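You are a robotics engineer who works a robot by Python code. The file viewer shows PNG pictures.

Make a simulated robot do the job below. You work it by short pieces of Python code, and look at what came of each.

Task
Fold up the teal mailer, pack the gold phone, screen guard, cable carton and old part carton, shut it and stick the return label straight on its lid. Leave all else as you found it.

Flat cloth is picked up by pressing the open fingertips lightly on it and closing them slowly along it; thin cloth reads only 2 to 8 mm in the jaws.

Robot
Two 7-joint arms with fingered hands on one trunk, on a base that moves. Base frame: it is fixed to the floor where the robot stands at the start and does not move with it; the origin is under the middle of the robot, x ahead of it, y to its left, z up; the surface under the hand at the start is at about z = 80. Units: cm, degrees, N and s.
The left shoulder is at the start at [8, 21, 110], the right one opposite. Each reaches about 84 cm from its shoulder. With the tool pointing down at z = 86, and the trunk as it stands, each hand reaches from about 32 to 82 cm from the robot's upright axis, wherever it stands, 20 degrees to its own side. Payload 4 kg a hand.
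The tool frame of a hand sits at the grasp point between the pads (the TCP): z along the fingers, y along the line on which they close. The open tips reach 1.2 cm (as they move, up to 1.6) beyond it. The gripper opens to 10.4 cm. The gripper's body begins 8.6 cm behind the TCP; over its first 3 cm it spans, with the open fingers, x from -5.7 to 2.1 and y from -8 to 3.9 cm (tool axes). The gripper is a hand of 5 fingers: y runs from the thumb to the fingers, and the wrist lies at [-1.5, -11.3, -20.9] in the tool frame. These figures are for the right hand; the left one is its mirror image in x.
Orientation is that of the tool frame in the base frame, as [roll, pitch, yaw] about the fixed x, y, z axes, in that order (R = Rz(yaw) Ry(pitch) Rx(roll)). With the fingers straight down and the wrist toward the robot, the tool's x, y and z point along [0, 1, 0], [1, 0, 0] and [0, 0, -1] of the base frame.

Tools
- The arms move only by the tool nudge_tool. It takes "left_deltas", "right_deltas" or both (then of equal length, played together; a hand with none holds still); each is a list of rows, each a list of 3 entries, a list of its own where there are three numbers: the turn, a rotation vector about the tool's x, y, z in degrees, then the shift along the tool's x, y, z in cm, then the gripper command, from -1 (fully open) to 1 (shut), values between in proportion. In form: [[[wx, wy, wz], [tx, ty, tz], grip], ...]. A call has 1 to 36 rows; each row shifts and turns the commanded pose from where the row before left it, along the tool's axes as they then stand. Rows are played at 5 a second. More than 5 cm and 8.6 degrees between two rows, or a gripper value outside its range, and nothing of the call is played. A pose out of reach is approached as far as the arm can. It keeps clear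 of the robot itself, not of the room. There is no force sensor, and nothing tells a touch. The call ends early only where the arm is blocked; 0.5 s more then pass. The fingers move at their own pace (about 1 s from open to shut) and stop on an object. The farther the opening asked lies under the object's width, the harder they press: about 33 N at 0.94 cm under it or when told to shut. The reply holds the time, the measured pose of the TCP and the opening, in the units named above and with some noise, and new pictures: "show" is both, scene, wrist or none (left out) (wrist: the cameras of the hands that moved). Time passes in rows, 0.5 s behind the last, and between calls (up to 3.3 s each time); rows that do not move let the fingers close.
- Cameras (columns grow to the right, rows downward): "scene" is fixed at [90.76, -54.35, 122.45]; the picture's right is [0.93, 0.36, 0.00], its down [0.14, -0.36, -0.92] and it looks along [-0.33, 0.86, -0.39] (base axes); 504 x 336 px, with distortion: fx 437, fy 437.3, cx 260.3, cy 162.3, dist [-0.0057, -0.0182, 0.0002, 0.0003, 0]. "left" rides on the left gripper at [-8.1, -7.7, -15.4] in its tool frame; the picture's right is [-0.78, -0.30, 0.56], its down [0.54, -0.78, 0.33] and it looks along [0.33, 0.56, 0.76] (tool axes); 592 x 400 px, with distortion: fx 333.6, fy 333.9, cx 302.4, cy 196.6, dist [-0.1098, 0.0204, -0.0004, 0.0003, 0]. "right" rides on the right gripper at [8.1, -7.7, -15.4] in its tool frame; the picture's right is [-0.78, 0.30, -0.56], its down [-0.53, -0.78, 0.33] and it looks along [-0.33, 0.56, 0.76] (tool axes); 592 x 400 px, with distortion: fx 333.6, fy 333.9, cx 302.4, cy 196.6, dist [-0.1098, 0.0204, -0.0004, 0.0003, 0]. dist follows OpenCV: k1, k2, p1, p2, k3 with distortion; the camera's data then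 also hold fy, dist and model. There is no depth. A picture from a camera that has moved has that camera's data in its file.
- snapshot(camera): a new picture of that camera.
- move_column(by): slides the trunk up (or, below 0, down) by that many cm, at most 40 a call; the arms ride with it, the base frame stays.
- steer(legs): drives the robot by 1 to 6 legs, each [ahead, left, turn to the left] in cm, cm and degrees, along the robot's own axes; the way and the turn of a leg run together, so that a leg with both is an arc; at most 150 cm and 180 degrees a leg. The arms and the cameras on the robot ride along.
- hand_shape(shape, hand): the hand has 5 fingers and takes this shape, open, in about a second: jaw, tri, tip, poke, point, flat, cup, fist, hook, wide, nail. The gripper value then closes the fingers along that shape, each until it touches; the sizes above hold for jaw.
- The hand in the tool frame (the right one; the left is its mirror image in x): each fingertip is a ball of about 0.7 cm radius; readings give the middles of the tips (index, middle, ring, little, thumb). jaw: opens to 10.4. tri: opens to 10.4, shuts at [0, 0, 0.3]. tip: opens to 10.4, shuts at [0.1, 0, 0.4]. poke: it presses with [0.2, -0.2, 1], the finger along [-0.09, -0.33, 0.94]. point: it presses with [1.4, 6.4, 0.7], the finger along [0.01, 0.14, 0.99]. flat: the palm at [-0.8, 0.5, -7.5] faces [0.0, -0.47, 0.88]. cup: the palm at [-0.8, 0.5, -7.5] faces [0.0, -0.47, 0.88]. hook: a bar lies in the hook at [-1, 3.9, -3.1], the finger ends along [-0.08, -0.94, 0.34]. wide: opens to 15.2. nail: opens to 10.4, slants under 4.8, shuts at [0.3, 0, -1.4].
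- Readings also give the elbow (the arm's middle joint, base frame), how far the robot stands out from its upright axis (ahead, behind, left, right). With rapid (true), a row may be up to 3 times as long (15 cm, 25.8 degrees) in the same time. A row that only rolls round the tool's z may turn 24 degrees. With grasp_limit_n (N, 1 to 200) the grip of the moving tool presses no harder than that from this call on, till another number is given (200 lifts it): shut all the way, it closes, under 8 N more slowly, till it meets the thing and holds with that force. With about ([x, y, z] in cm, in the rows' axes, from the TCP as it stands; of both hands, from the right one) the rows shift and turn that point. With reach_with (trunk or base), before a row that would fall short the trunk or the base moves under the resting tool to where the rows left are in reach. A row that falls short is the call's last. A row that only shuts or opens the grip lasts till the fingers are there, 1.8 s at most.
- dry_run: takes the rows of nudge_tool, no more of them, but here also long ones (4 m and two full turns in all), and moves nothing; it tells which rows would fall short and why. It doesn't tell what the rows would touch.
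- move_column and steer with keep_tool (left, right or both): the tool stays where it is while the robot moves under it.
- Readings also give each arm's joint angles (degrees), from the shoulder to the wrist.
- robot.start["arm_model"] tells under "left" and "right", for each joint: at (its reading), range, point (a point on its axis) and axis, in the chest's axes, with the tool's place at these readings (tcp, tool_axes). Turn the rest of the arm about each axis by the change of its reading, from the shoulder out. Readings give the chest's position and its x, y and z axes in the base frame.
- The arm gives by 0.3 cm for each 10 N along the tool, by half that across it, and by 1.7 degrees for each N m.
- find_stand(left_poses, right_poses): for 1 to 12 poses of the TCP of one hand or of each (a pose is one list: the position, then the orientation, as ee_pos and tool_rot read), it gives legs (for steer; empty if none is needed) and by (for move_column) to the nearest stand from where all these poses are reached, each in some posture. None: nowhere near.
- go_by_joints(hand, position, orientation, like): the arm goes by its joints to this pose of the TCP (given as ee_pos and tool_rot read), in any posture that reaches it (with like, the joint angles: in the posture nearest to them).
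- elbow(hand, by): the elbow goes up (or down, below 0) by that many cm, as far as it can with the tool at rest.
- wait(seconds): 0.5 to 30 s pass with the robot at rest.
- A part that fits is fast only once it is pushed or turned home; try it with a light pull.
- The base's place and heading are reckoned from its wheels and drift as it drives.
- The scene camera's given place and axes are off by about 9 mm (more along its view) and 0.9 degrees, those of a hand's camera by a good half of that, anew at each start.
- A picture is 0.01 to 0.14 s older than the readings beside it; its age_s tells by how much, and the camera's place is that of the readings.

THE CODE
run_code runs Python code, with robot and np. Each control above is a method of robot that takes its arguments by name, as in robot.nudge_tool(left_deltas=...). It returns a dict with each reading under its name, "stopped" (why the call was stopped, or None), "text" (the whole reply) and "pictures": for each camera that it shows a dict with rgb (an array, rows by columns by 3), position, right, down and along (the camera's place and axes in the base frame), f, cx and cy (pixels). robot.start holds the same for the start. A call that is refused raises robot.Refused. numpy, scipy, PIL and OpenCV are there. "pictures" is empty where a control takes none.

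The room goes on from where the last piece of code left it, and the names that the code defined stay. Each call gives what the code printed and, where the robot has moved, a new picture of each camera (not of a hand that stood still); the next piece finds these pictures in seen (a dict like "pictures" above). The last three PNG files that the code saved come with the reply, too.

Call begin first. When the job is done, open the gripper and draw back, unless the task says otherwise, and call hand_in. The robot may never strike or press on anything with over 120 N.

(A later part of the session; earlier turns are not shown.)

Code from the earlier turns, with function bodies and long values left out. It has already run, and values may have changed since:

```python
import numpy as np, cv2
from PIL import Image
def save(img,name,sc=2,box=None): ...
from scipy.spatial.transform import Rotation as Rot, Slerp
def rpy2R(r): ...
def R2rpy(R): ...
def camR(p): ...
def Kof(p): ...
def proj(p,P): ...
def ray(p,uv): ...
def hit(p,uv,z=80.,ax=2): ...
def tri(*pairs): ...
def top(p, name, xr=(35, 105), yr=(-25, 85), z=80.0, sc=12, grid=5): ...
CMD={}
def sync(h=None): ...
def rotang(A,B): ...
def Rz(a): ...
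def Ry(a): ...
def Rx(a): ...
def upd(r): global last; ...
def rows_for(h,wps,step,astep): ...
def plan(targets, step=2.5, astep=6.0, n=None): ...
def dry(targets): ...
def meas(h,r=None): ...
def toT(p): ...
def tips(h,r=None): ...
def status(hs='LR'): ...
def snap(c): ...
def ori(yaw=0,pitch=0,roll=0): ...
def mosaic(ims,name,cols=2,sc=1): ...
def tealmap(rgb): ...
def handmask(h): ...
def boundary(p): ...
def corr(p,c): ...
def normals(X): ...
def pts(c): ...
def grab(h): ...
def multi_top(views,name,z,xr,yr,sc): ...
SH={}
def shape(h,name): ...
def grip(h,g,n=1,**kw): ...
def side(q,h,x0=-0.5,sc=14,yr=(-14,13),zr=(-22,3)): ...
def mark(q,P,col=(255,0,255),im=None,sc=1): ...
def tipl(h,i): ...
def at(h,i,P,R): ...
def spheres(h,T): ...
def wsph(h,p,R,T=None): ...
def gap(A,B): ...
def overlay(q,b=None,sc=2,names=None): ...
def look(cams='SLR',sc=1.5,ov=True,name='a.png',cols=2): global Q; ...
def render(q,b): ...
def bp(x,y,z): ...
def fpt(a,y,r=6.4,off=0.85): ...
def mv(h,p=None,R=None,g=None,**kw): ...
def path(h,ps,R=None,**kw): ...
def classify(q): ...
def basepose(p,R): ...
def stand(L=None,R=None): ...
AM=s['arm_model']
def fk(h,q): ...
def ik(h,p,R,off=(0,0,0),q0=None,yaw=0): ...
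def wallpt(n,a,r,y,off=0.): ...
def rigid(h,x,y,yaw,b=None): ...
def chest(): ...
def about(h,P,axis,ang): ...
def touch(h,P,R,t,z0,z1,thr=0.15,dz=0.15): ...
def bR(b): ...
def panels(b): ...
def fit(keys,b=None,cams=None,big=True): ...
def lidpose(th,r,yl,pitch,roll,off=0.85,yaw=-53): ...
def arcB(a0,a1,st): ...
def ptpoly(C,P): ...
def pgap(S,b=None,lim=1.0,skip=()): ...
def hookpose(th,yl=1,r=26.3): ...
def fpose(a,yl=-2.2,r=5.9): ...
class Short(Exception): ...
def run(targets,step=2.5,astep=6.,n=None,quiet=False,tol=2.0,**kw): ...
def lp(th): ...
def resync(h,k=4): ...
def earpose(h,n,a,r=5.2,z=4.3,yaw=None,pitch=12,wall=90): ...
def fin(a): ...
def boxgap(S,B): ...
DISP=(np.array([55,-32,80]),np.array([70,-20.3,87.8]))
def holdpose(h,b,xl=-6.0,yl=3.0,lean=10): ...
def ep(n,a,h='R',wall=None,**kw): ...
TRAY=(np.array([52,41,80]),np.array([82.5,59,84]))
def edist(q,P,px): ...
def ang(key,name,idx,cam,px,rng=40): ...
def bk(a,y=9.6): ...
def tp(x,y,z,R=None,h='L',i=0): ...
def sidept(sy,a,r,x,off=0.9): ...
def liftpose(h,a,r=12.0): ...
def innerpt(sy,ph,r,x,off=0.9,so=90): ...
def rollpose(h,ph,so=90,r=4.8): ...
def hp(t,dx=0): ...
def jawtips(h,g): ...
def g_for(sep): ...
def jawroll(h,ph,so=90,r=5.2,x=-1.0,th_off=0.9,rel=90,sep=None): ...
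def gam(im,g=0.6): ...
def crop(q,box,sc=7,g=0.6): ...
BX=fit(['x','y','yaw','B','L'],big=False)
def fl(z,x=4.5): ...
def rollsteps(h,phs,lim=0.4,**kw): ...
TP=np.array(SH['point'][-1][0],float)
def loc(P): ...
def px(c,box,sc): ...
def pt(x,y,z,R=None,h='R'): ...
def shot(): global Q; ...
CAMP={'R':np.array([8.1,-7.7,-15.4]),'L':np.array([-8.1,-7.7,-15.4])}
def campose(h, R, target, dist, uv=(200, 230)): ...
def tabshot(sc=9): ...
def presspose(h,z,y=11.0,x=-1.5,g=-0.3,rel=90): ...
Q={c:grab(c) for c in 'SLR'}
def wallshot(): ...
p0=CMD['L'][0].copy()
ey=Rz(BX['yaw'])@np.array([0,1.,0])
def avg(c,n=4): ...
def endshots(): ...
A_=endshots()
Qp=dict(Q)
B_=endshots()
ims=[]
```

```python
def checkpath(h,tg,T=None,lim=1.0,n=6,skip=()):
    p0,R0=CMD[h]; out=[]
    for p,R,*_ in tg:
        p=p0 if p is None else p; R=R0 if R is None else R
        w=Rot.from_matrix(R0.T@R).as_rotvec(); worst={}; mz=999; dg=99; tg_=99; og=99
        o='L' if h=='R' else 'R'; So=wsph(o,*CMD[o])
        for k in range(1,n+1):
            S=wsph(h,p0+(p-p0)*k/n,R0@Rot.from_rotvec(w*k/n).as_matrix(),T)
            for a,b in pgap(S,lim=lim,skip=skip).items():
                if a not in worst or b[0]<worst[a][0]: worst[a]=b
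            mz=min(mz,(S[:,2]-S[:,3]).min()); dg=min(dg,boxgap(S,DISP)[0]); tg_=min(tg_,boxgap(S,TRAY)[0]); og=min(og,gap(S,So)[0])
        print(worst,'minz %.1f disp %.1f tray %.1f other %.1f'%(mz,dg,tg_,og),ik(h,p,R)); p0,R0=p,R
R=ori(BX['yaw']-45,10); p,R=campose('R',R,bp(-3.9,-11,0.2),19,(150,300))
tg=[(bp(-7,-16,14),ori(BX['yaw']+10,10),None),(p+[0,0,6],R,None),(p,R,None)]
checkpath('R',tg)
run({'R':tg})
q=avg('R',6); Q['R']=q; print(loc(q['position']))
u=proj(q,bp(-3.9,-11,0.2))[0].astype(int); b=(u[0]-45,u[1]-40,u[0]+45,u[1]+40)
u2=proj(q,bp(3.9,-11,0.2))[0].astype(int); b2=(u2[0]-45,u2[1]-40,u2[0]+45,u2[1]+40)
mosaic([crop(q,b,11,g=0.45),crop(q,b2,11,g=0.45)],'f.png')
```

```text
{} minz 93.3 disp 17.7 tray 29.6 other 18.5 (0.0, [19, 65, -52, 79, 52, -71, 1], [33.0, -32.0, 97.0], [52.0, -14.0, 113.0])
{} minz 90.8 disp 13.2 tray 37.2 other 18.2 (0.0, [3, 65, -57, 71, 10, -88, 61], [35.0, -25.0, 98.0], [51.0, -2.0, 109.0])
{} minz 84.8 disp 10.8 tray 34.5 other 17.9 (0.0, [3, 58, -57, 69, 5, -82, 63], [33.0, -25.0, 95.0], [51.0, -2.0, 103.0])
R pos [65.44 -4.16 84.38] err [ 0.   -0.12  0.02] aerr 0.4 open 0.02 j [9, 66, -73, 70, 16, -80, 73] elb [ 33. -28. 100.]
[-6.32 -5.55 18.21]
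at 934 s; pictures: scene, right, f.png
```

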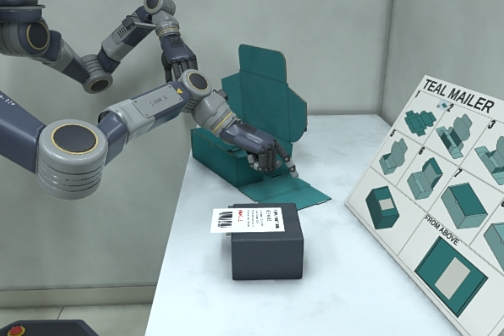

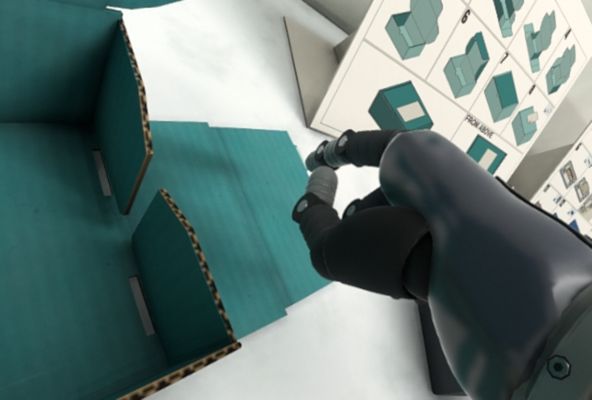

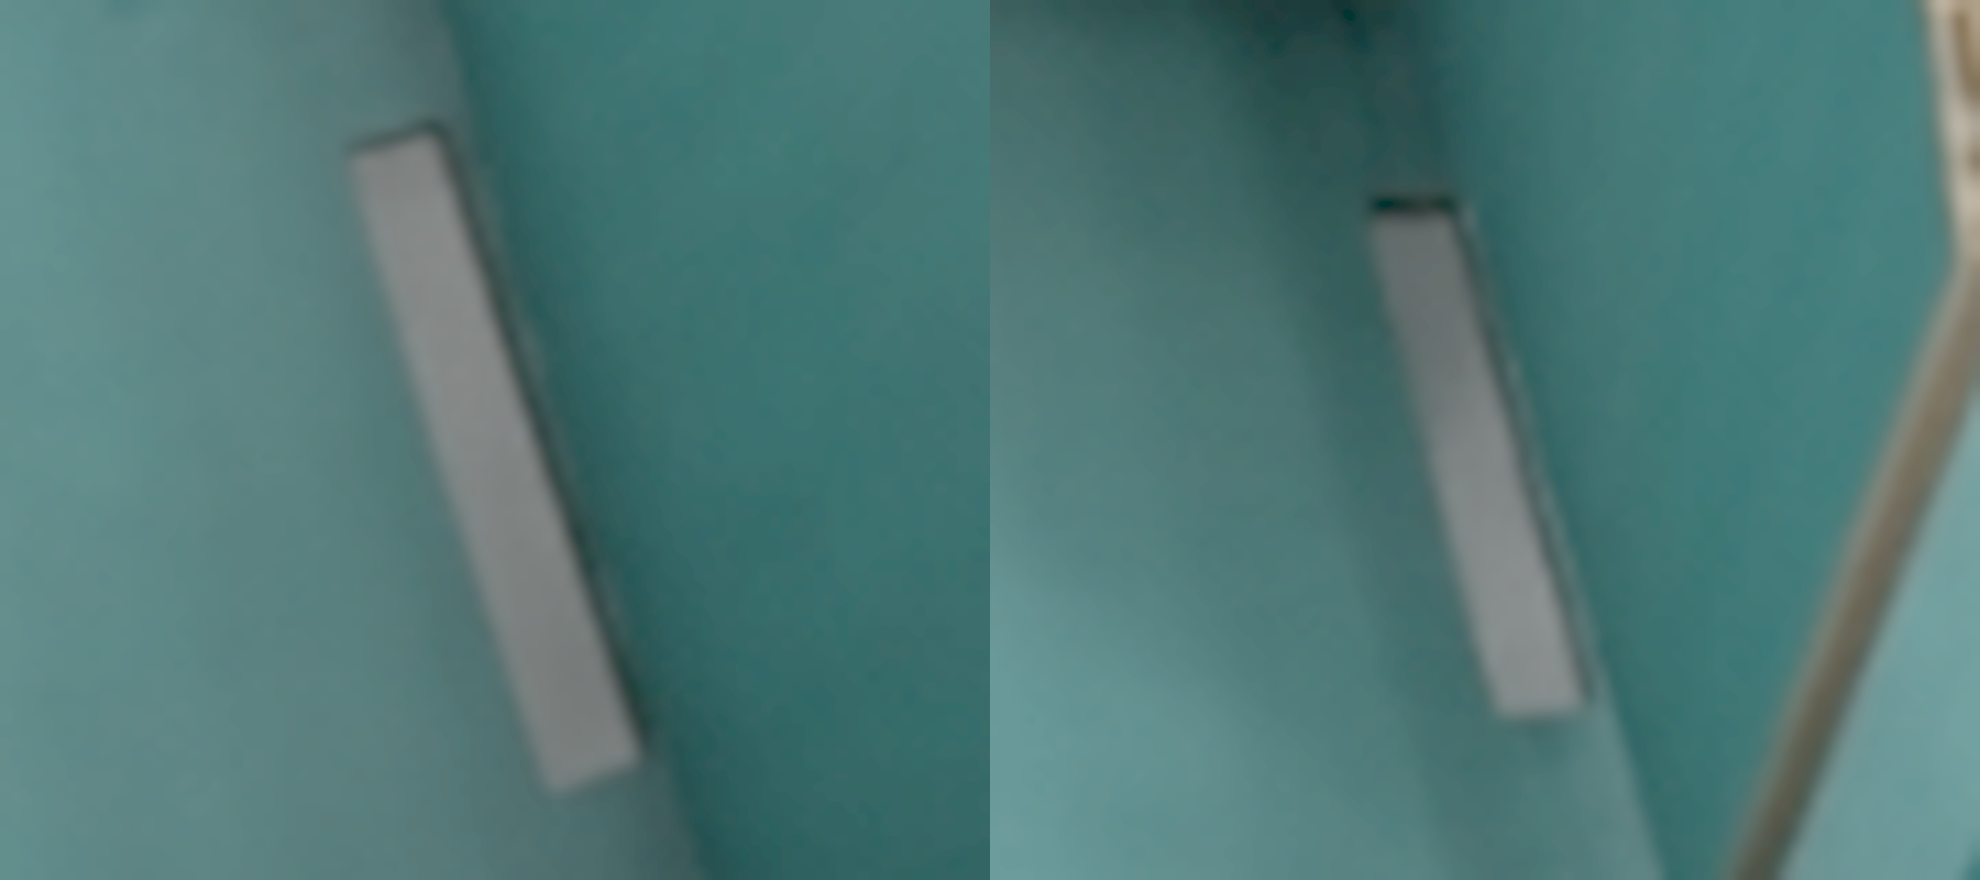

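```python
for c in ((350,150),(440,125),(645,755),(555,795)): print(loc(hit(q,px(c,b,11),80.3)[0]))
for c in ((380,205),(470,200),(600,710),(505,720)): print(loc(hit(q,px(c,b2,11),80.3)[0]))
X1,e=tri((Qp['R'],px((365,322),(126,43),19)),(Qp['L'],px((390,300),(326,146),19)))
X2,e2=tri((Qp['R'],px((235,230),(126,43),19)),(Qp['L'],px((610,385),(326,146),19)))
print('pressed: inner-outer',np.round((X1-X2)@Rz(29.3),2),X1[2]-80.15,X2[2]-80.15,e,e2)
R=ori(BX['yaw']-10,8); p,R=campose('R',R,bp(3.9,-27.1,0.1),19.5,(235,200))
tg=[(CMD['R'][0]+[0,0,5],None,None),(p+[0,0,4],R,None),(p,R,None)]
checkpath('R',tg)
R=ori(BX['yaw']-10,12); p,R=campose('R',R,bp(-3.9,-27.1,0.1),21,(250,290))
tg=[(CMD['R'][0]+[0,0,5],None,None),(p+[0,0,4],R,None),(p,R,None)]
checkpath('R',tg); print(p)
```

```text
[ -2.33 -10.75   0.15]
[ -2.32 -11.18   0.15]
[ -5.41 -11.18   0.15]
[ -5.43 -10.75   0.15]
[  5.48 -10.72   0.15]
[  5.49 -11.17   0.15]
[  2.41 -11.13   0.15]
[  2.42 -10.67   0.15]
pressed: inner-outer [ 0.45 -0.64  0.22] 7.729298572460266 7.513429658300964 [0.09, 0.09] [0.08, 0.08]
{} minz 85.6 disp 11.0 tray 34.9 other 17.9 (0.0, [8, 72, -70, 71, 21, -85, 69], [36.0, -27.0, 101.0], [51.0, -2.0, 108.0])
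{} minz 85.4 disp 7.7 tray 38.3 other 20.4 (0.0, [10, 73, -53, 34, 53, -49, -5], [36.0, -28.0, 101.0], [64.0, -18.0, 104.0])
{} minz 81.4 disp 4.4 tray 47.2 other 34.0 (0.0, [9, 70, -54, 30, 54, -44, -7], [36.0, -27.0, 100.0], [64.0, -18.0, 100.0])
{} minz 85.6 disp 11.0 tray 34.9 other 17.9 (0.0, [8, 72, -70, 71, 21, -85, 69], [36.0, -27.0, 101.0], [51.0, -2.0, 108.0])
{} minz 88.5 disp 7.3 tray 38.4 other 19.9 (0.0, [23, 69, -64, 61, 49, -52, 12], [33.0, -34.0, 99.0], [58.0, -18.0, 106.0])
{} minz 84.5 disp 4.7 tray 47.3 other 31.2 (0.0, [23, 66, -68, 59, 48, -47, 13], [33.0, -34.0, 98.0], [58.0, -18.0, 102.0])
[ 71.93 -11.34  83.87]
at 934 s; pictures: none, as the robot has not moved
```

```python
R=ori(BX['yaw']-10,10); p,R=campose('R',R,bp(-3.9,-27.1,0.1),21,(215,280))
tg=[(CMD['R'][0]+[0,0,4],None,None),(p+[0,0,4],R,None),(p,R,None)]
checkpath('R',tg); print(p)
```

```text
{} minz 85.4 disp 11.0 tray 34.8 other 17.9 (0.0, [8, 71, -71, 71, 20, -84, 70], [36.0, -27.0, 101.0], [51.0, -2.0, 107.0])
{} minz 88.8 disp 7.2 tray 38.4 other 20.2 (0.0, [22, 70, -60, 57, 51, -55, 6], [34.0, -33.0, 100.0], [59.0, -20.0, 107.0])
{} minz 85.0 disp 4.1 tray 49.3 other 33.3 (0.0, [22, 67, -63, 55, 51, -50, 6], [33.0, -33.0, 99.0], [59.0, -20.0, 103.0])
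[ 72.85 -13.17  84.59]
at 934 s; pictures: none, as the robot has not moved
```

```python
tg=[(CMD['R'][0]+[0,0,4],None,None),(p+[-1,1,4],R,None),(p+[-1,1,0],R,None)]
run({'R':tg})
q=avg('R',8); Q['R']=q; print(loc(q['position']))
def rect(q,x0,x1,y0,y1,z,res=100):
    xs=np.arange(x1,x0,-1/res); ys=np.arange(y1,y0,-1/res)
    Y,X=np.meshgrid(ys,xs); P=np.stack([X,Y,np.full_like(X,z)],-1).reshape(-1,3)@Rz(BX['yaw']).T+bp(0,0,0)
    u=proj(q,P).reshape(*X.shape,2).astype(np.float32)
    return cv2.remap(q['rgb'],u[...,0],u[...,1],cv2.INTER_CUBIC)
im=gam(rect(q,-8.5,8.5,-28.5,-9.5,0.15,100),0.7).copy()
for y in range(-28,-9):
    c=int((-9.5-y)*100); cv2.line(im,(c,1660),(c,1700),(255,0,0),1); cv2.putText(im,str(y),(c-20,1650),0,0.6,(255,0,0),1)
    cv2.line(im,(c,0),(c,40),(255,0,0),1)
Image.fromarray(im).save('f.png')
```

```text
R pos [ 71.73 -12.14  84.72] err [-0.12  0.03  0.13] aerr 0.5 open 0.02 j [25, 67, -68, 60, 50, -48, 12] elb [ 31. -35. 100.]
[-12.22 -18.81  18.39]
at 936 s; pictures: scene, right, f.png
```

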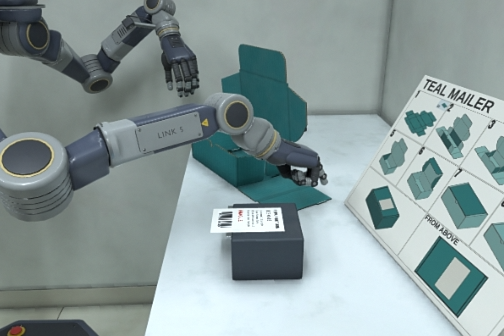

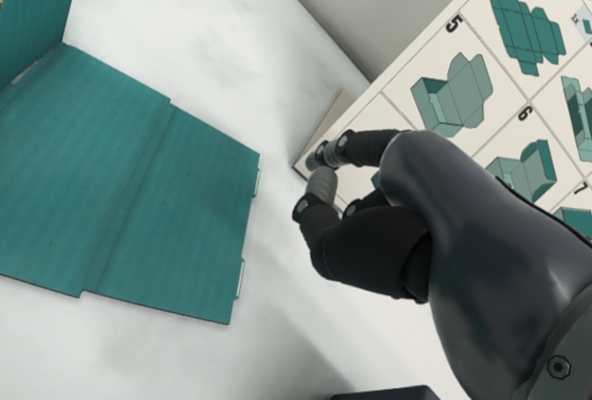

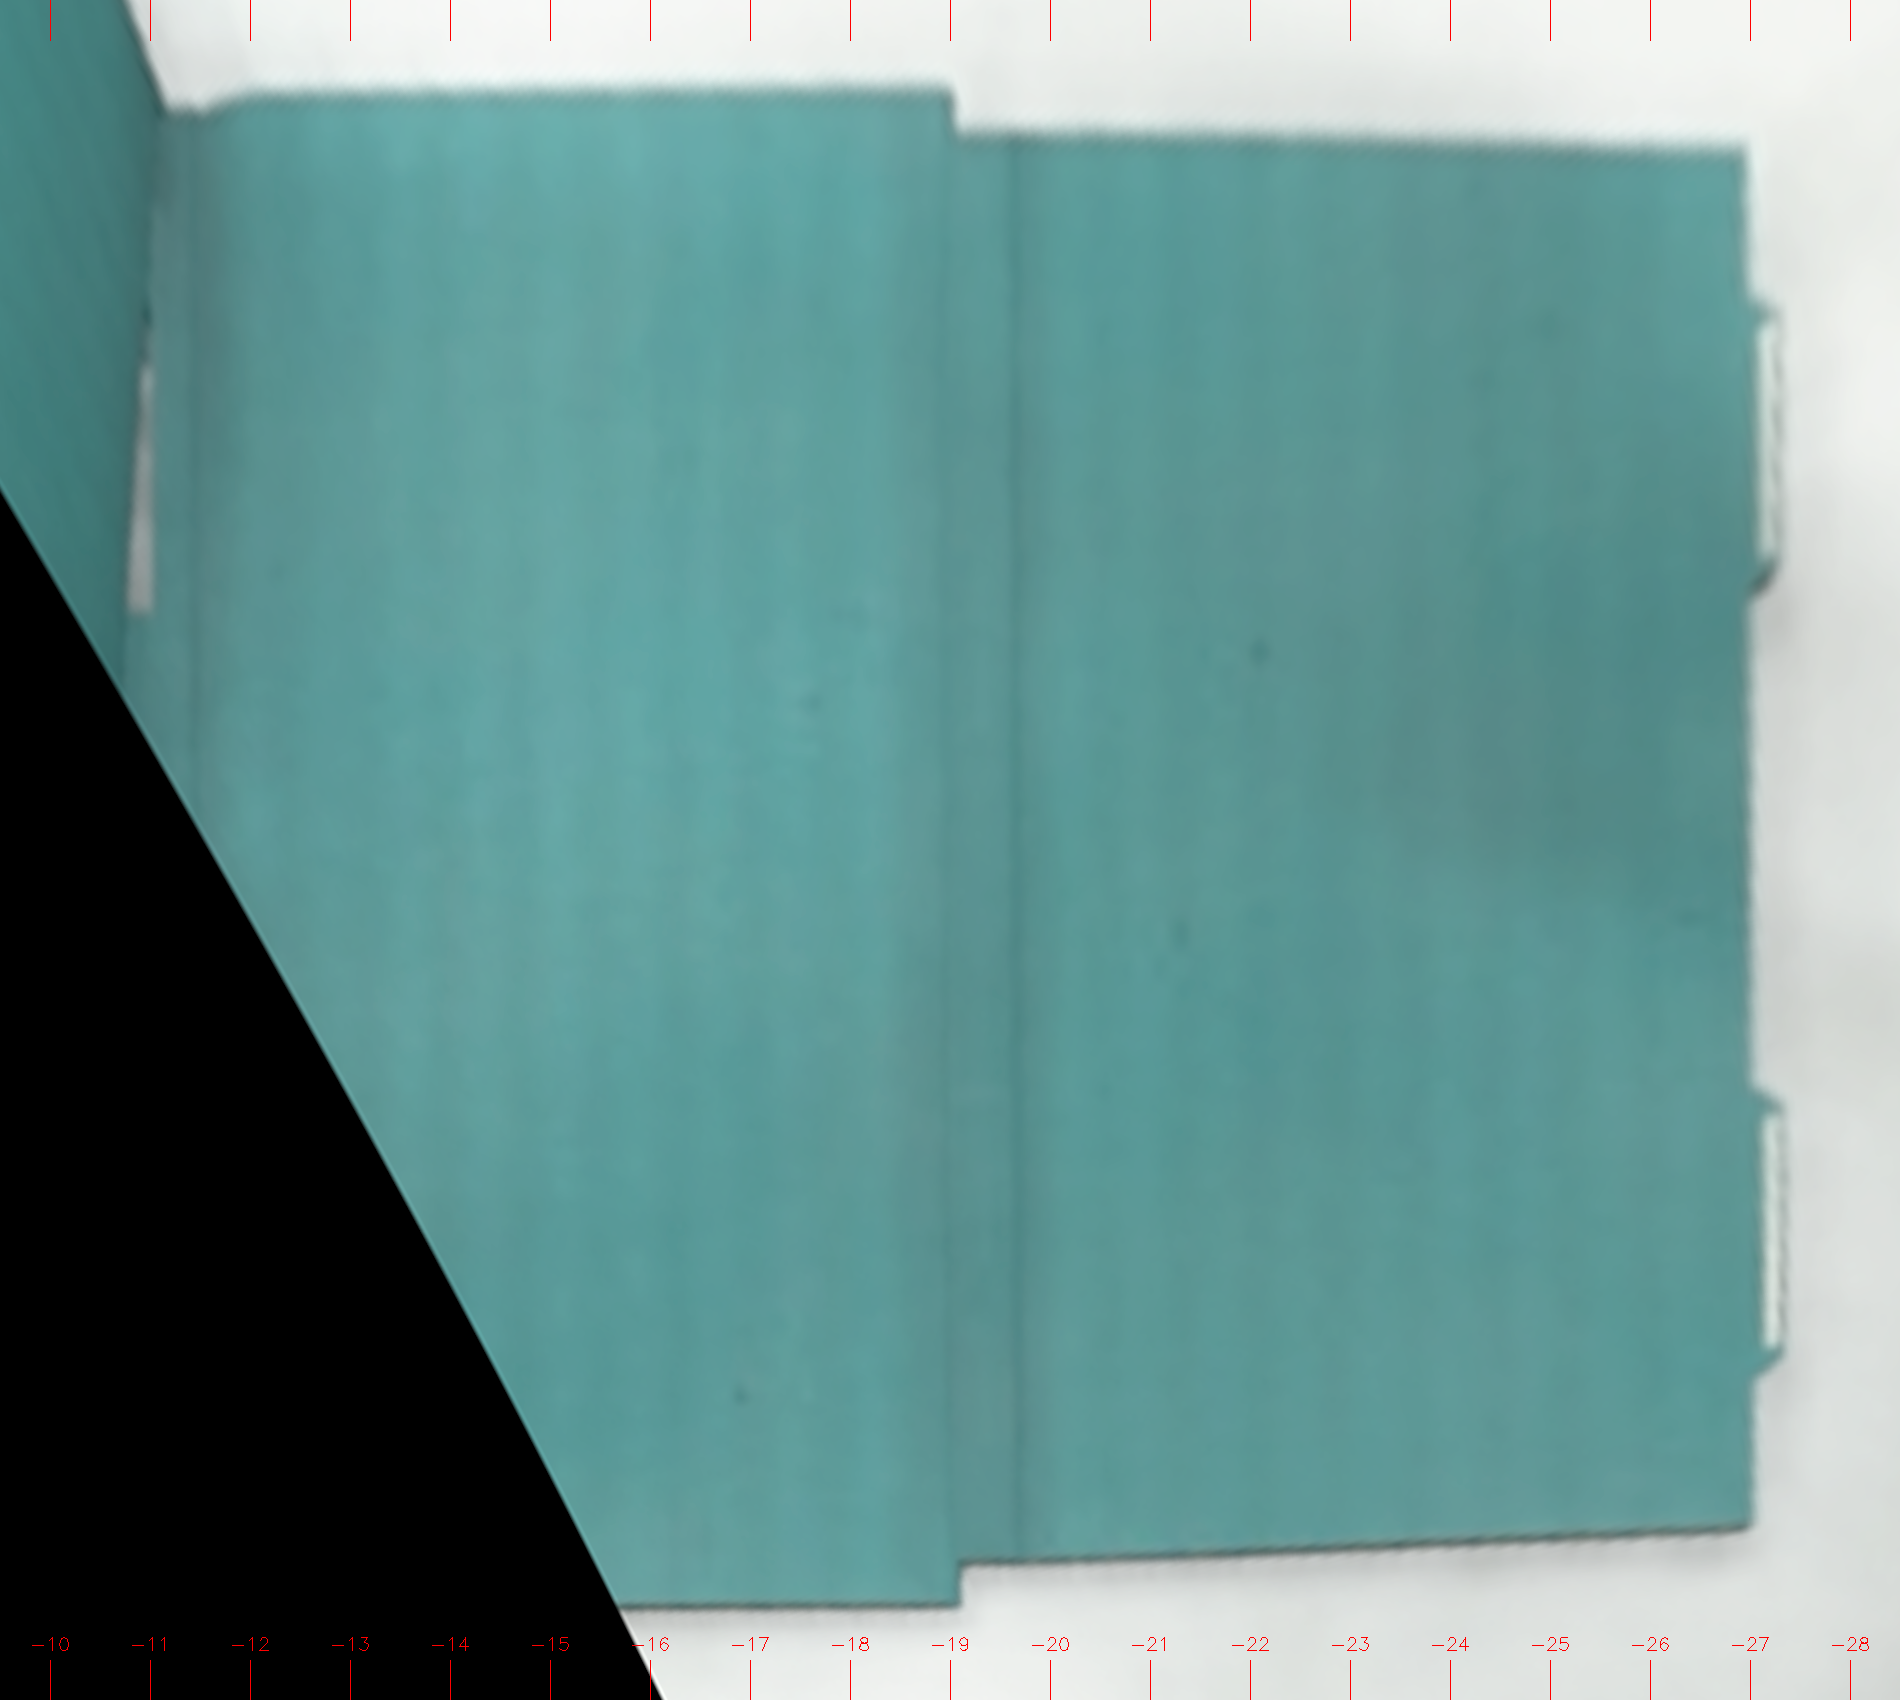

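```python
hy=11.5
mv('R',CMD['R'][0]+np.array([-8,2,12]),quiet=True)
shape('R','jaw')
tgL=[(np.array([46,36,99.]),ori(-40,5),None)]
checkpath('L',tgL)
run({'L':tgL})
def wallpinch(y=-3,z=4.6,b=None):
    b=b or BX; return (np.array([b['x'],b['y'],80.15])+Rz(b['yaw'])@np.array([-7.45,y,z]),ori(b['yaw'],0),None)
t=wallpinch(); T0=jawtips('R',0.3)
tg=[(t[0]+[0,0,8],t[1],0.3),(t[0],t[1],0.3)]
checkpath('R',tg,T=T0)
b1=dict(BX,x=56,y=13,yaw=-16); t1=wallpinch(b=b1); print(t1[0],ik('R',t1[0],t1[1]),gap(wsph('R',t1[0],t1[1],T0),wsph('L',*CMD['L'])))
B0=dict(BX); BX.update(b1)
for a in (-4,20,60,100): t_=liftpose('R',a) if False else None
tp_=np.array([1.44,6.47,-0.07])
for a in (-4,20,60,100):
    R=ori(BX['yaw']+32,np.interp(a,[0,30,100],[52,45,32])); p=sidept(-1,a,12,np.interp(a,[-4,3,18],[-5.9,-5.9,-4.6]))-R@tp_; print(a,np.round(p,1),ik('R',p,R),boxgap(wsph('R',p,R,TP),DISP))
for ph in (90,130,180):
    t_=jawroll('R',ph,x=-2.2); print(ph,np.round(t_[0],1),ik('R',t_[0],t_[1]))
BX.update(B0)
```

```text
{} minz 95.5 disp 48.5 tray 15.6 other 30.5 (0.0, [74, 65, -45, 94, 87, -97, -30], [15.0, 47.0, 98.0], [37.0, 46.0, 119.0])
L pos [46.02 35.79 99.11] err [ 0.02 -0.21  0.11] aerr 0.7 open 6.85 j [74, 66, -45, 96, 86, -97, -29] elb [13. 47. 98.]
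{} minz 91.6 disp 13.3 tray 31.2 other 17.9 (0.0, [5, 78, -70, 79, 50, -78, 38], [37.0, -26.0, 104.0], [46.0, 1.0, 114.0])
{} minz 83.6 disp 23.1 tray 29.0 other 17.5 (0.0, [6, 68, -74, 78, 42, -70, 38], [36.0, -26.0, 100.0], [46.0, 1.0, 106.0])
[48.01 12.17 84.75] (0.0, [-16, 68, -73, 74, 26, -104, 93], [36.0, -16.0, 100.0], [37.0, 14.0, 106.0]) (np.float64(8.5), (0, 19))
-4 [ 40.5 -10.3  73.3] (0.0, [-14, -33, -1, 99, -5, 23, 4], [-9.0, -25.0, 87.0], [18.0, -18.0, 77.0]) (15.2, 'lt2')
20 [ 41.4 -10.5  78.6] (0.01, [39, -40, -22, 114, 86, -35, -107], [-8.0, -8.0, 90.0], [20.0, -18.0, 84.0]) (13.9, 'lt2')
60 [42.2 -6.1 85.9] (0.01, [58, 56, -132, 129, -40, -70, 89], [21.0, -44.0, 95.0], [21.0, -14.0, 95.0]) (15.4, 'lt2')
100 [43.9  1.5 88.6] (0.0, [31, 45, -101, 124, -19, -82, 68], [26.0, -34.0, 90.0], [24.0, -6.0, 100.0]) (20.4, 'lt2')
90 [51.2  4.4 89.3] (0.0, [16, 69, -65, 80, 75, -74, -19], [35.0, -31.0, 100.0], [50.0, -7.0, 110.0])
130 [51.3  4.7 85.6] (0.0, [16, 65, -68, 79, 73, -70, -21], [34.0, -31.0, 98.0], [50.0, -7.0, 107.0])
180 [50.8  2.9 82.9] (0.0, [20, 62, -71, 80, 72, -68, -24], [32.0, -32.0, 96.0], [49.0, -8.0, 104.0])
at 940 s; pictures: scene, right, left
```

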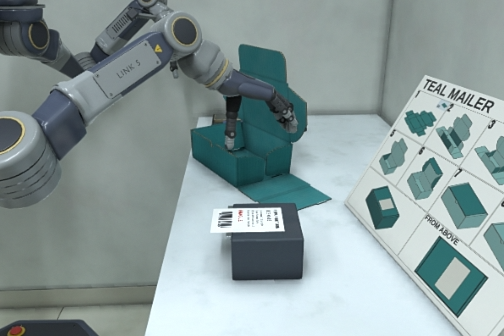

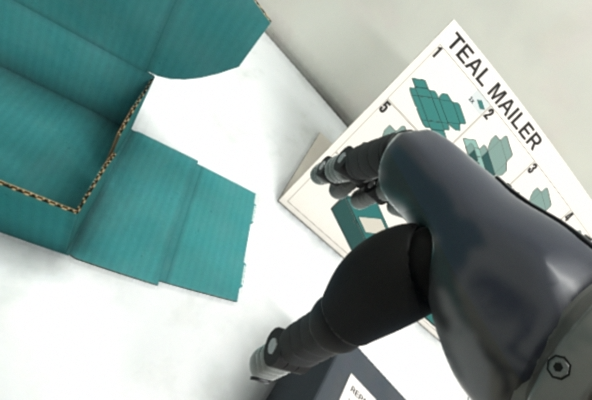

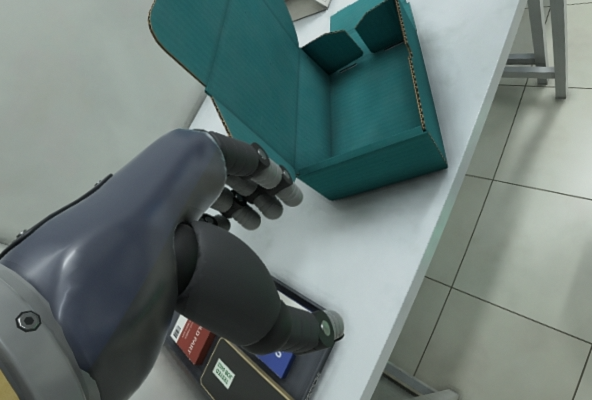

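```python
t=wallpinch(y=-4)
run({'R':[(t[0]+[0,0,8],t[1],0.3),(t[0],t[1],0.3)]},quiet=True)
grip('R',1.0,n=3,grasp_limit_n=200); status('R')
p0,R0=CMD['R']; 
tg=[]
for s in np.linspace(0,1,7)[1:]:
    x=BX['x']+(56.2-BX['x'])*s**2; y=BX['y']+(12-BX['y'])*s; yw=BX['yaw']+(-17-BX['yaw'])*s
    p,R=rigid('R',x,y,yw); tg.append((p+[0,0,0.1],R,None))
run({'R':tg},step=1.2,astep=3)
look('SLR',1.5,ov=False)
BX.update(fit(['x','y','yaw','B','L'],b=dict(BX,x=56.2,y=12,yaw=-17),big=True))
look('SLR',1.5)
```

```text
R pos [55.74  7.22 84.64] err [ 0.04 -0.05 -0.11] aerr 0.4 open 0.0 j [9, 69, -76, 80, 43, -68, 38] elb [ 34. -27. 101.]
R pos [47.96 10.3  84.69] err [ 0.05 -0.05 -0.16] aerr 0.5 open 0.0 j [-12, 67, -74, 80, 25, -106, 94] elb [ 34. -17. 100.]
fit 3223 {'x': 56.3, 'y': 10.9, 'yaw': -27.2, 'B': 85.4, 'L': 7.2}
at 949 s; pictures: scene, right, a.png
```

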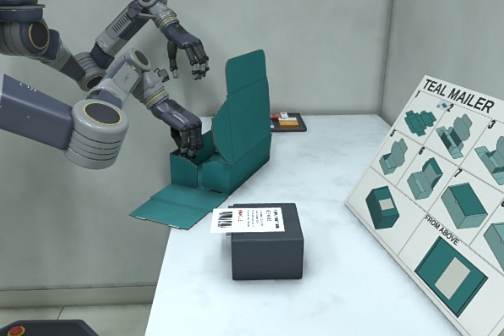

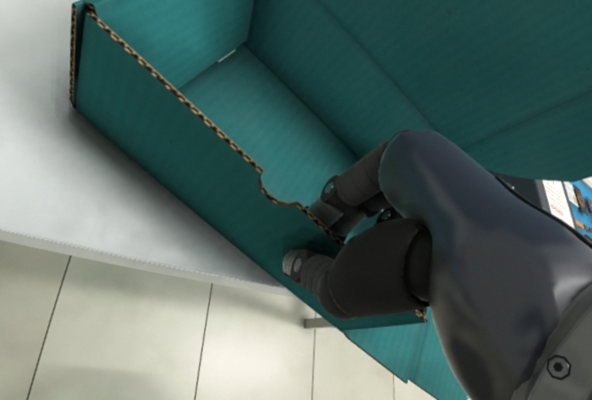

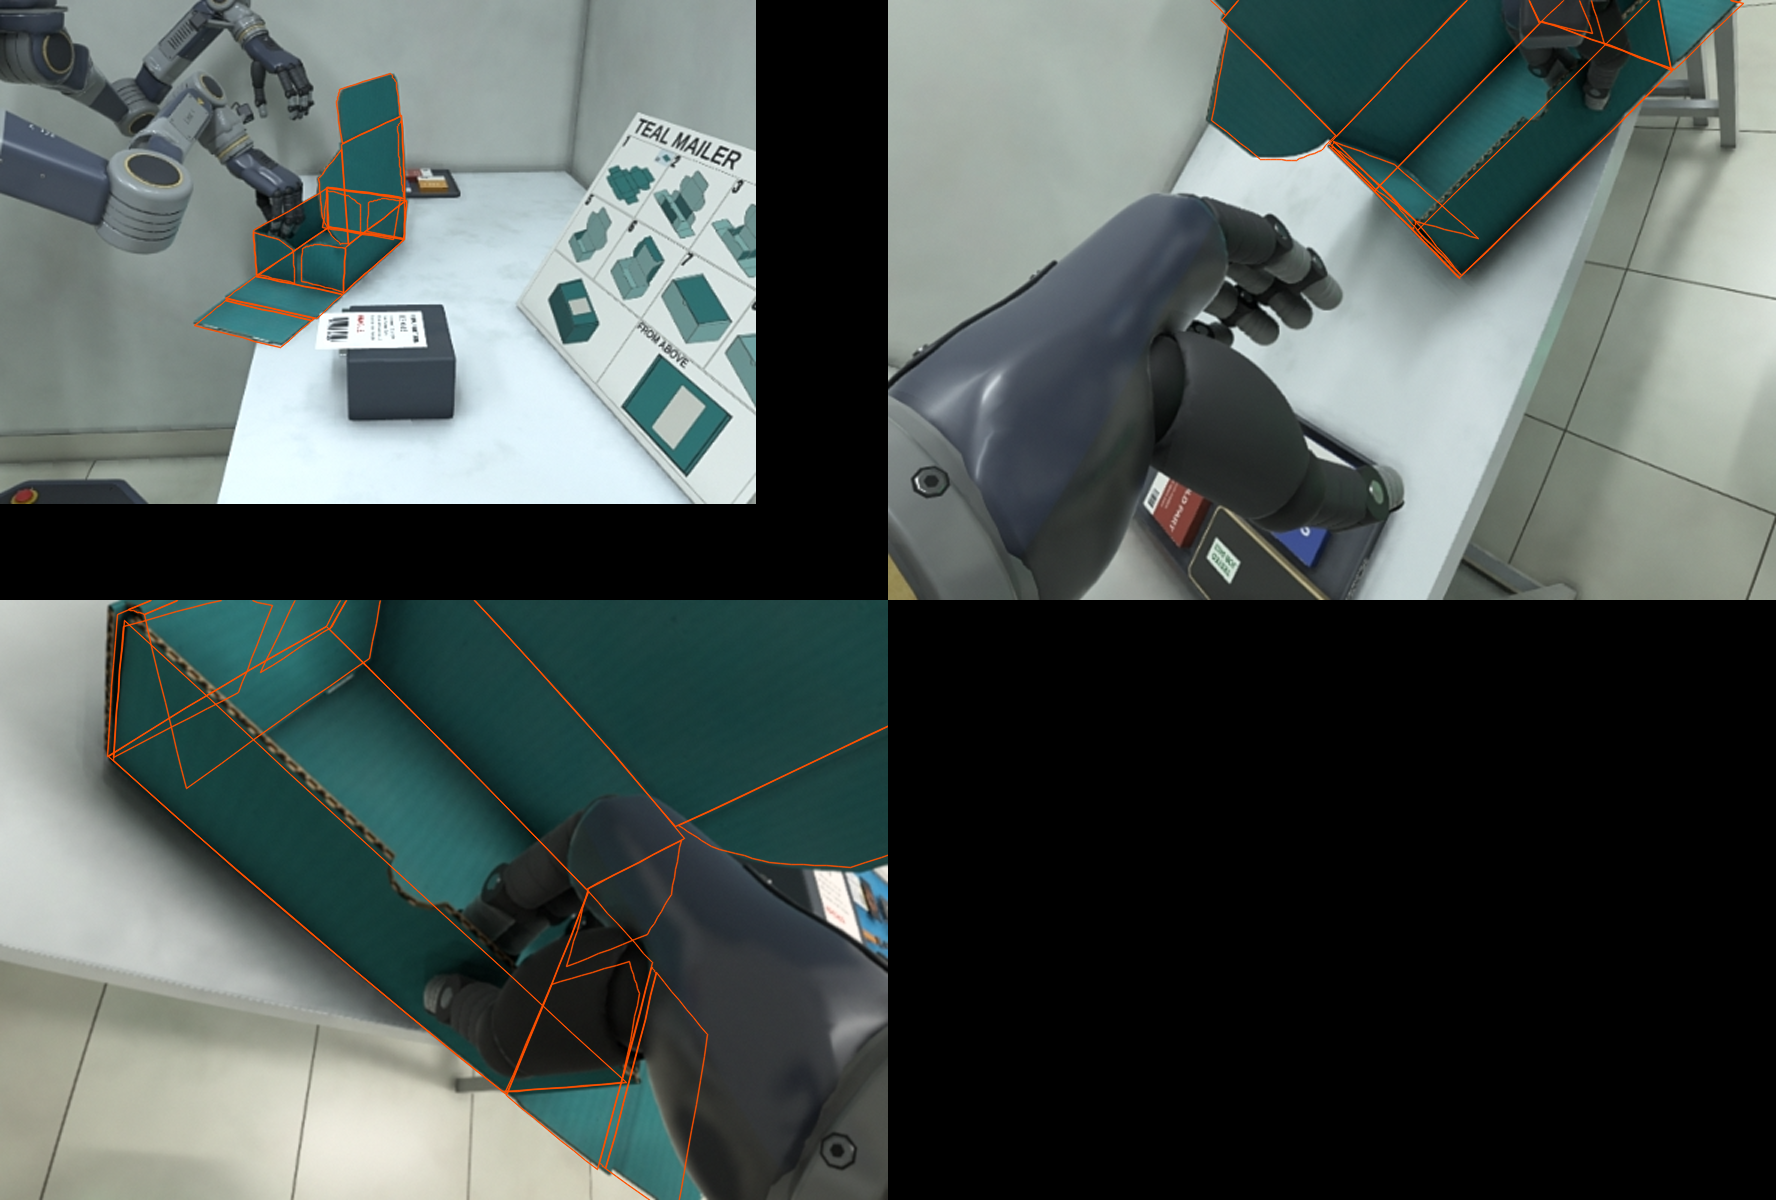

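```python
p,R=rigid('R',56.3,13,-16); mv('R',p-[0,0,0.1],R,step=1,astep=3)
grip('R',0.3,n=2)
mv('R',CMD['R'][0]+[0,0,8],quiet=True)
mv('R',CMD['R'][0]+[-2,-14,2],ori(10,10),quiet=True)
look('SLR',1.5,ov=False)
BX.update(fit(['x','y','yaw','B','L'],b=dict(BX,x=56.3,y=13,yaw=-16),big=True))
look('SLR',1.5)
```

```text
R pos [48.12 10.71 84.72] err [-0.04 -0.12 -0.03] aerr 0.6 open 0.0 j [-8, 67, -76, 83, 26, -99, 85] elb [ 34. -19. 100.]
fit 3633 {'x': 56.3, 'y': 12.7, 'yaw': -16.5, 'B': 85.5, 'L': 7.5}
at 956 s; pictures: scene, right, a.png
```

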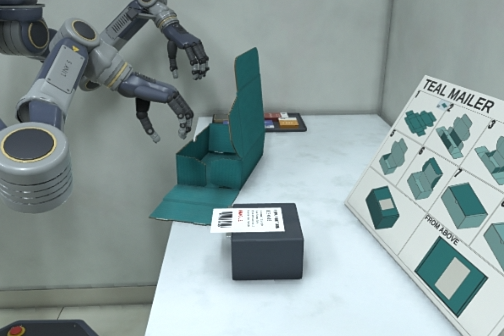

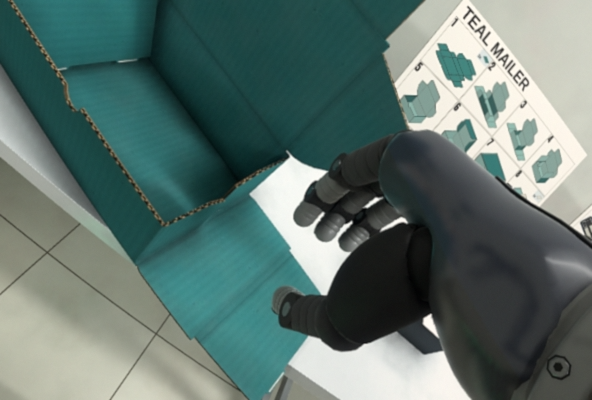

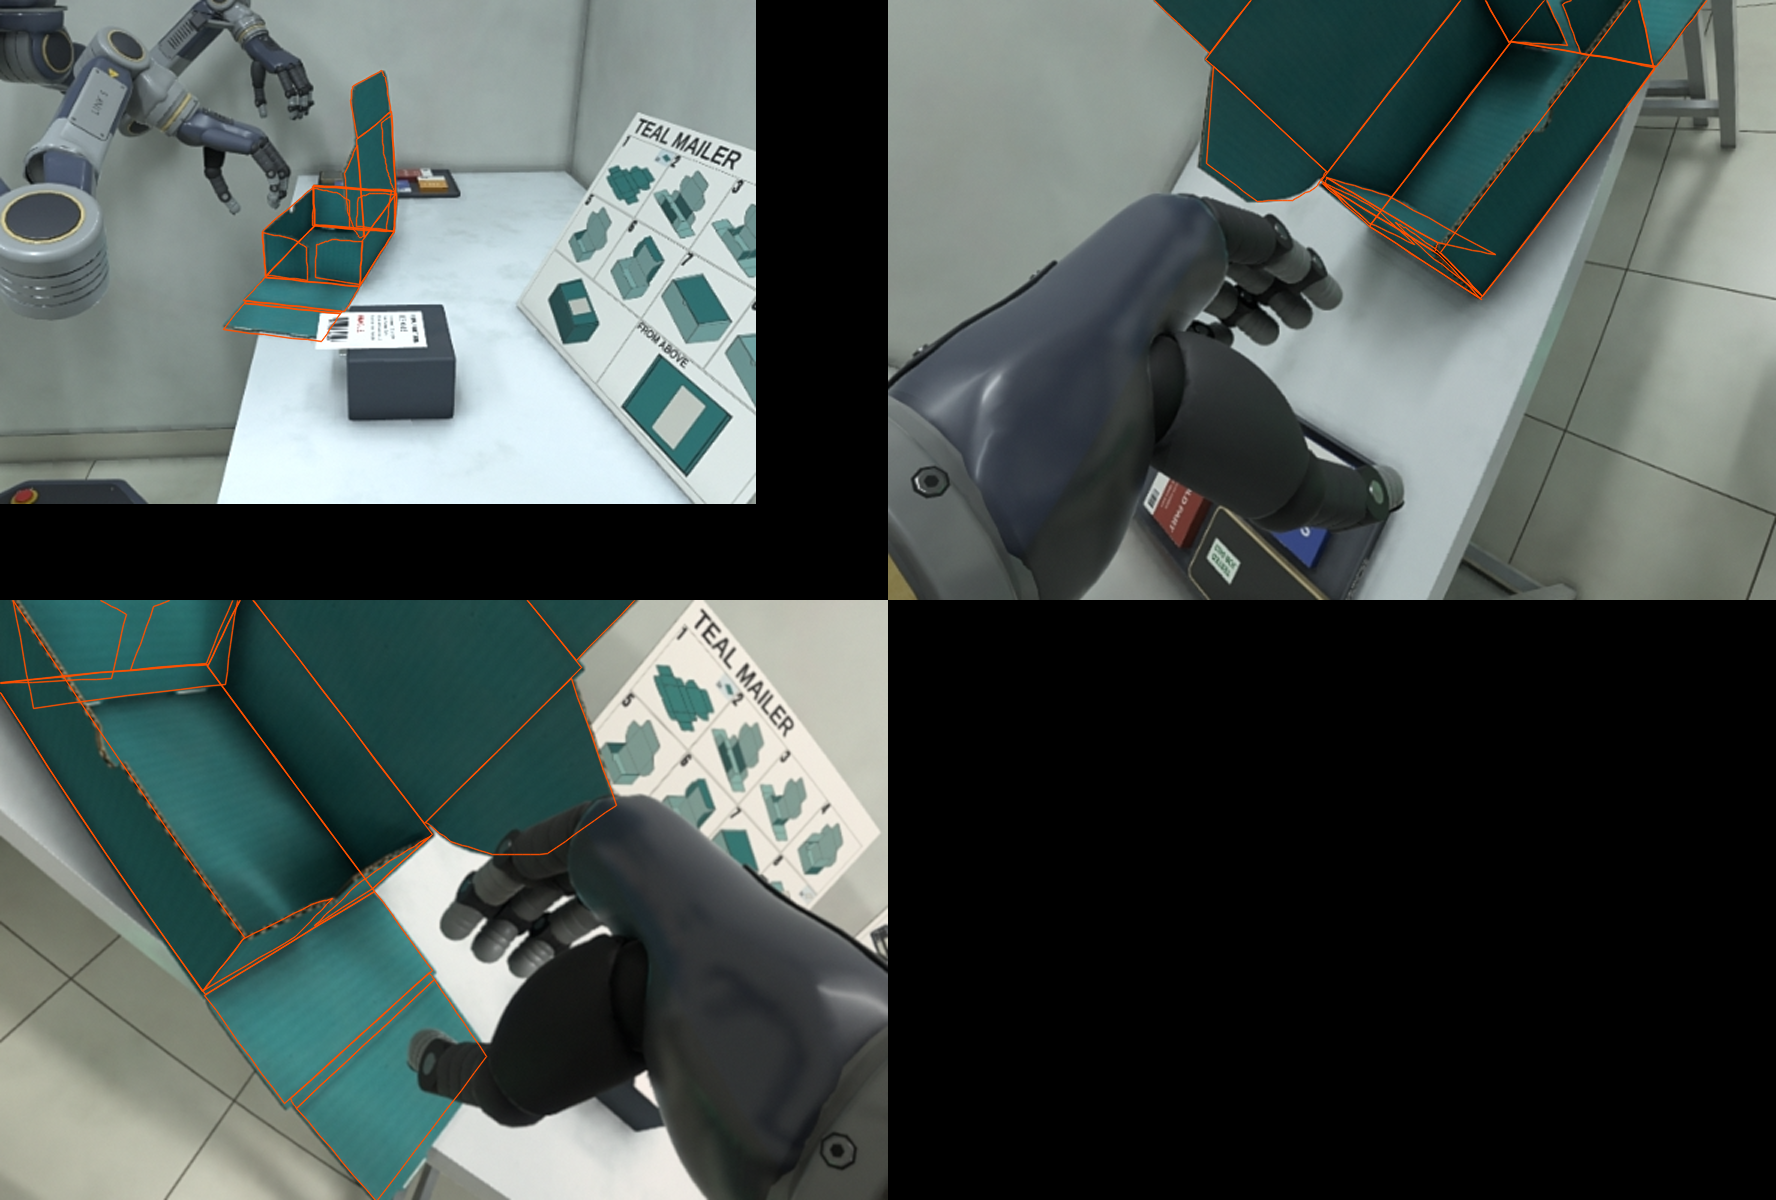

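```python
BX.update(FR=92,BR=90)
for rel in (90,80):
    t=jawroll('L',156,x=-2.4,r=5.4,rel=rel); print(rel,np.round(t[0],1),ik('L',t[0],t[1]),pgap(wsph('L',t[0],t[1],jawtips('L',t[2])),lim=1.0), boxgap(wsph('L',t[0],t[1],jawtips('L',t[2])),TRAY))
t=jawroll('L',156,x=-2.4,r=5.4,rel=90)
print(dry({'L':[(t[0]+[0,0,10],t[1],None),(t[0],t[1],None)]}))
RF=ori(BX['yaw']+45,19); t=fl(6.3,4.6); print(np.round(t[0],1),ik('R',t[0],t[1]),boxgap(wsph('R',t[0],t[1],np.array(SH['flat'][1][0],float)),DISP))
print(chest()[0])
```

```text
90 [56.8 23.  83.6] (0.0, [31, 70, -55, 42, 88, -103, -98], [32.0, 36.0, 100.0], [61.0, 33.0, 105.0]) {'FL': (0.6, 'th5'), 'SL': (0.1, 'th5'), 'IL': (0.1, 'ix5')} (12.5, 'th2')
80 [56.4 23.1 83.6] (0.0, [36, 67, -55, 50, 88, -98, -87], [30.0, 38.0, 99.0], [59.0, 34.0, 105.0]) {'FL': (0.5, 'th5'), 'SL': (0.0, 'th5'), 'IL': (-0.1, 'rg5')} (12.3, 'th2')
every row is in reach
left fingertips at the last pose, as now bent (base frame): [[42.3, 40.1, 83.2], [44.0, 40.3, 83.2], [45.5, 40.6, 83.6], [47.0, 40.7, 84.8], [41.7, 48.4, 83.4]]
[49.2 -1.5 81.2] (0.0, [42, 58, -102, 110, 11, -53, 57], [26.0, -40.0, 96.0], [34.0, -11.0, 97.0]) (14.0, 'palm')
[  2.01   0.91 111.73]
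at 956 s; pictures: scene
```

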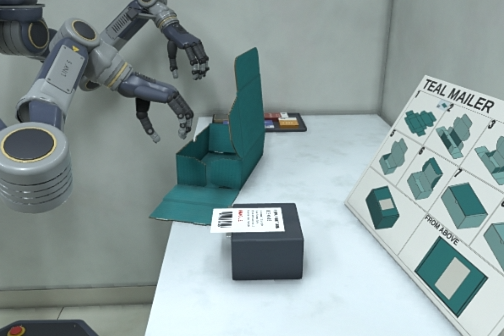

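```python
shape('R','flat'); grip('R',1.0,n=2)
t=jawroll('L',156,x=-2.6,r=5.4,rel=90)
tgL=[(t[0]+[-2,2,12],ori(-80,0),0.1),(t[0]+[0,0,9],t[1],0.1)]
checkpath('L',tgL,T=jawtips('L',0.1))
tgR=[fl(12,3.0),fl(9,4.4)]
checkpath('R',tgR)
run({'L':tgL,'R':tgR})
look('SLR',1.5,ov=False)
BX.update(fit(['x','y','yaw','B','L'],big=False))
look('SLR',1.5)
```

```text
{} minz 94.5 disp 40.4 tray 14.7 other 16.6 (0.0, [44, 74, -50, 66, 92, -101, -60], [28.0, 42.0, 102.0], [54.0, 36.0, 117.0])
{} minz 91.5 disp 37.4 tray 16.2 other 14.8 (0.0, [31, 78, -51, 44, 92, -110, -90], [33.0, 37.0, 104.0], [61.0, 33.0, 114.0])
{} minz 91.4 disp 16.4 tray 36.7 other 27.2 (0.0, [39, 61, -93, 117, 19, -63, 54], [27.0, -40.0, 97.0], [33.0, -11.0, 103.0])
{} minz 88.4 disp 14.8 tray 36.4 other 27.4 (0.0, [41, 60, -98, 113, 16, -57, 55], [27.0, -40.0, 96.0], [34.0, -11.0, 100.0])
L pos [56.7  22.66 92.6 ] err [ 0.06 -0.39  0.  ] aerr 0.5 open 4.67 j [32, 78, -53, 47, 94, -109, -88] elb [ 31.  38. 105.]
R pos [49.04 -1.49 83.79] err [ 0.04 -0.08 -0.12] aerr 0.7 open 0.01 j [43, 54, -96, 113, 12, -57, 51] elb [ 23. -39.  94.]
fit 6676 {'x': 56.4, 'y': 12.6, 'yaw': -16.6, 'B': 85.6, 'L': 8.2}
at 965 s; pictures: scene, right, left, a.png
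```

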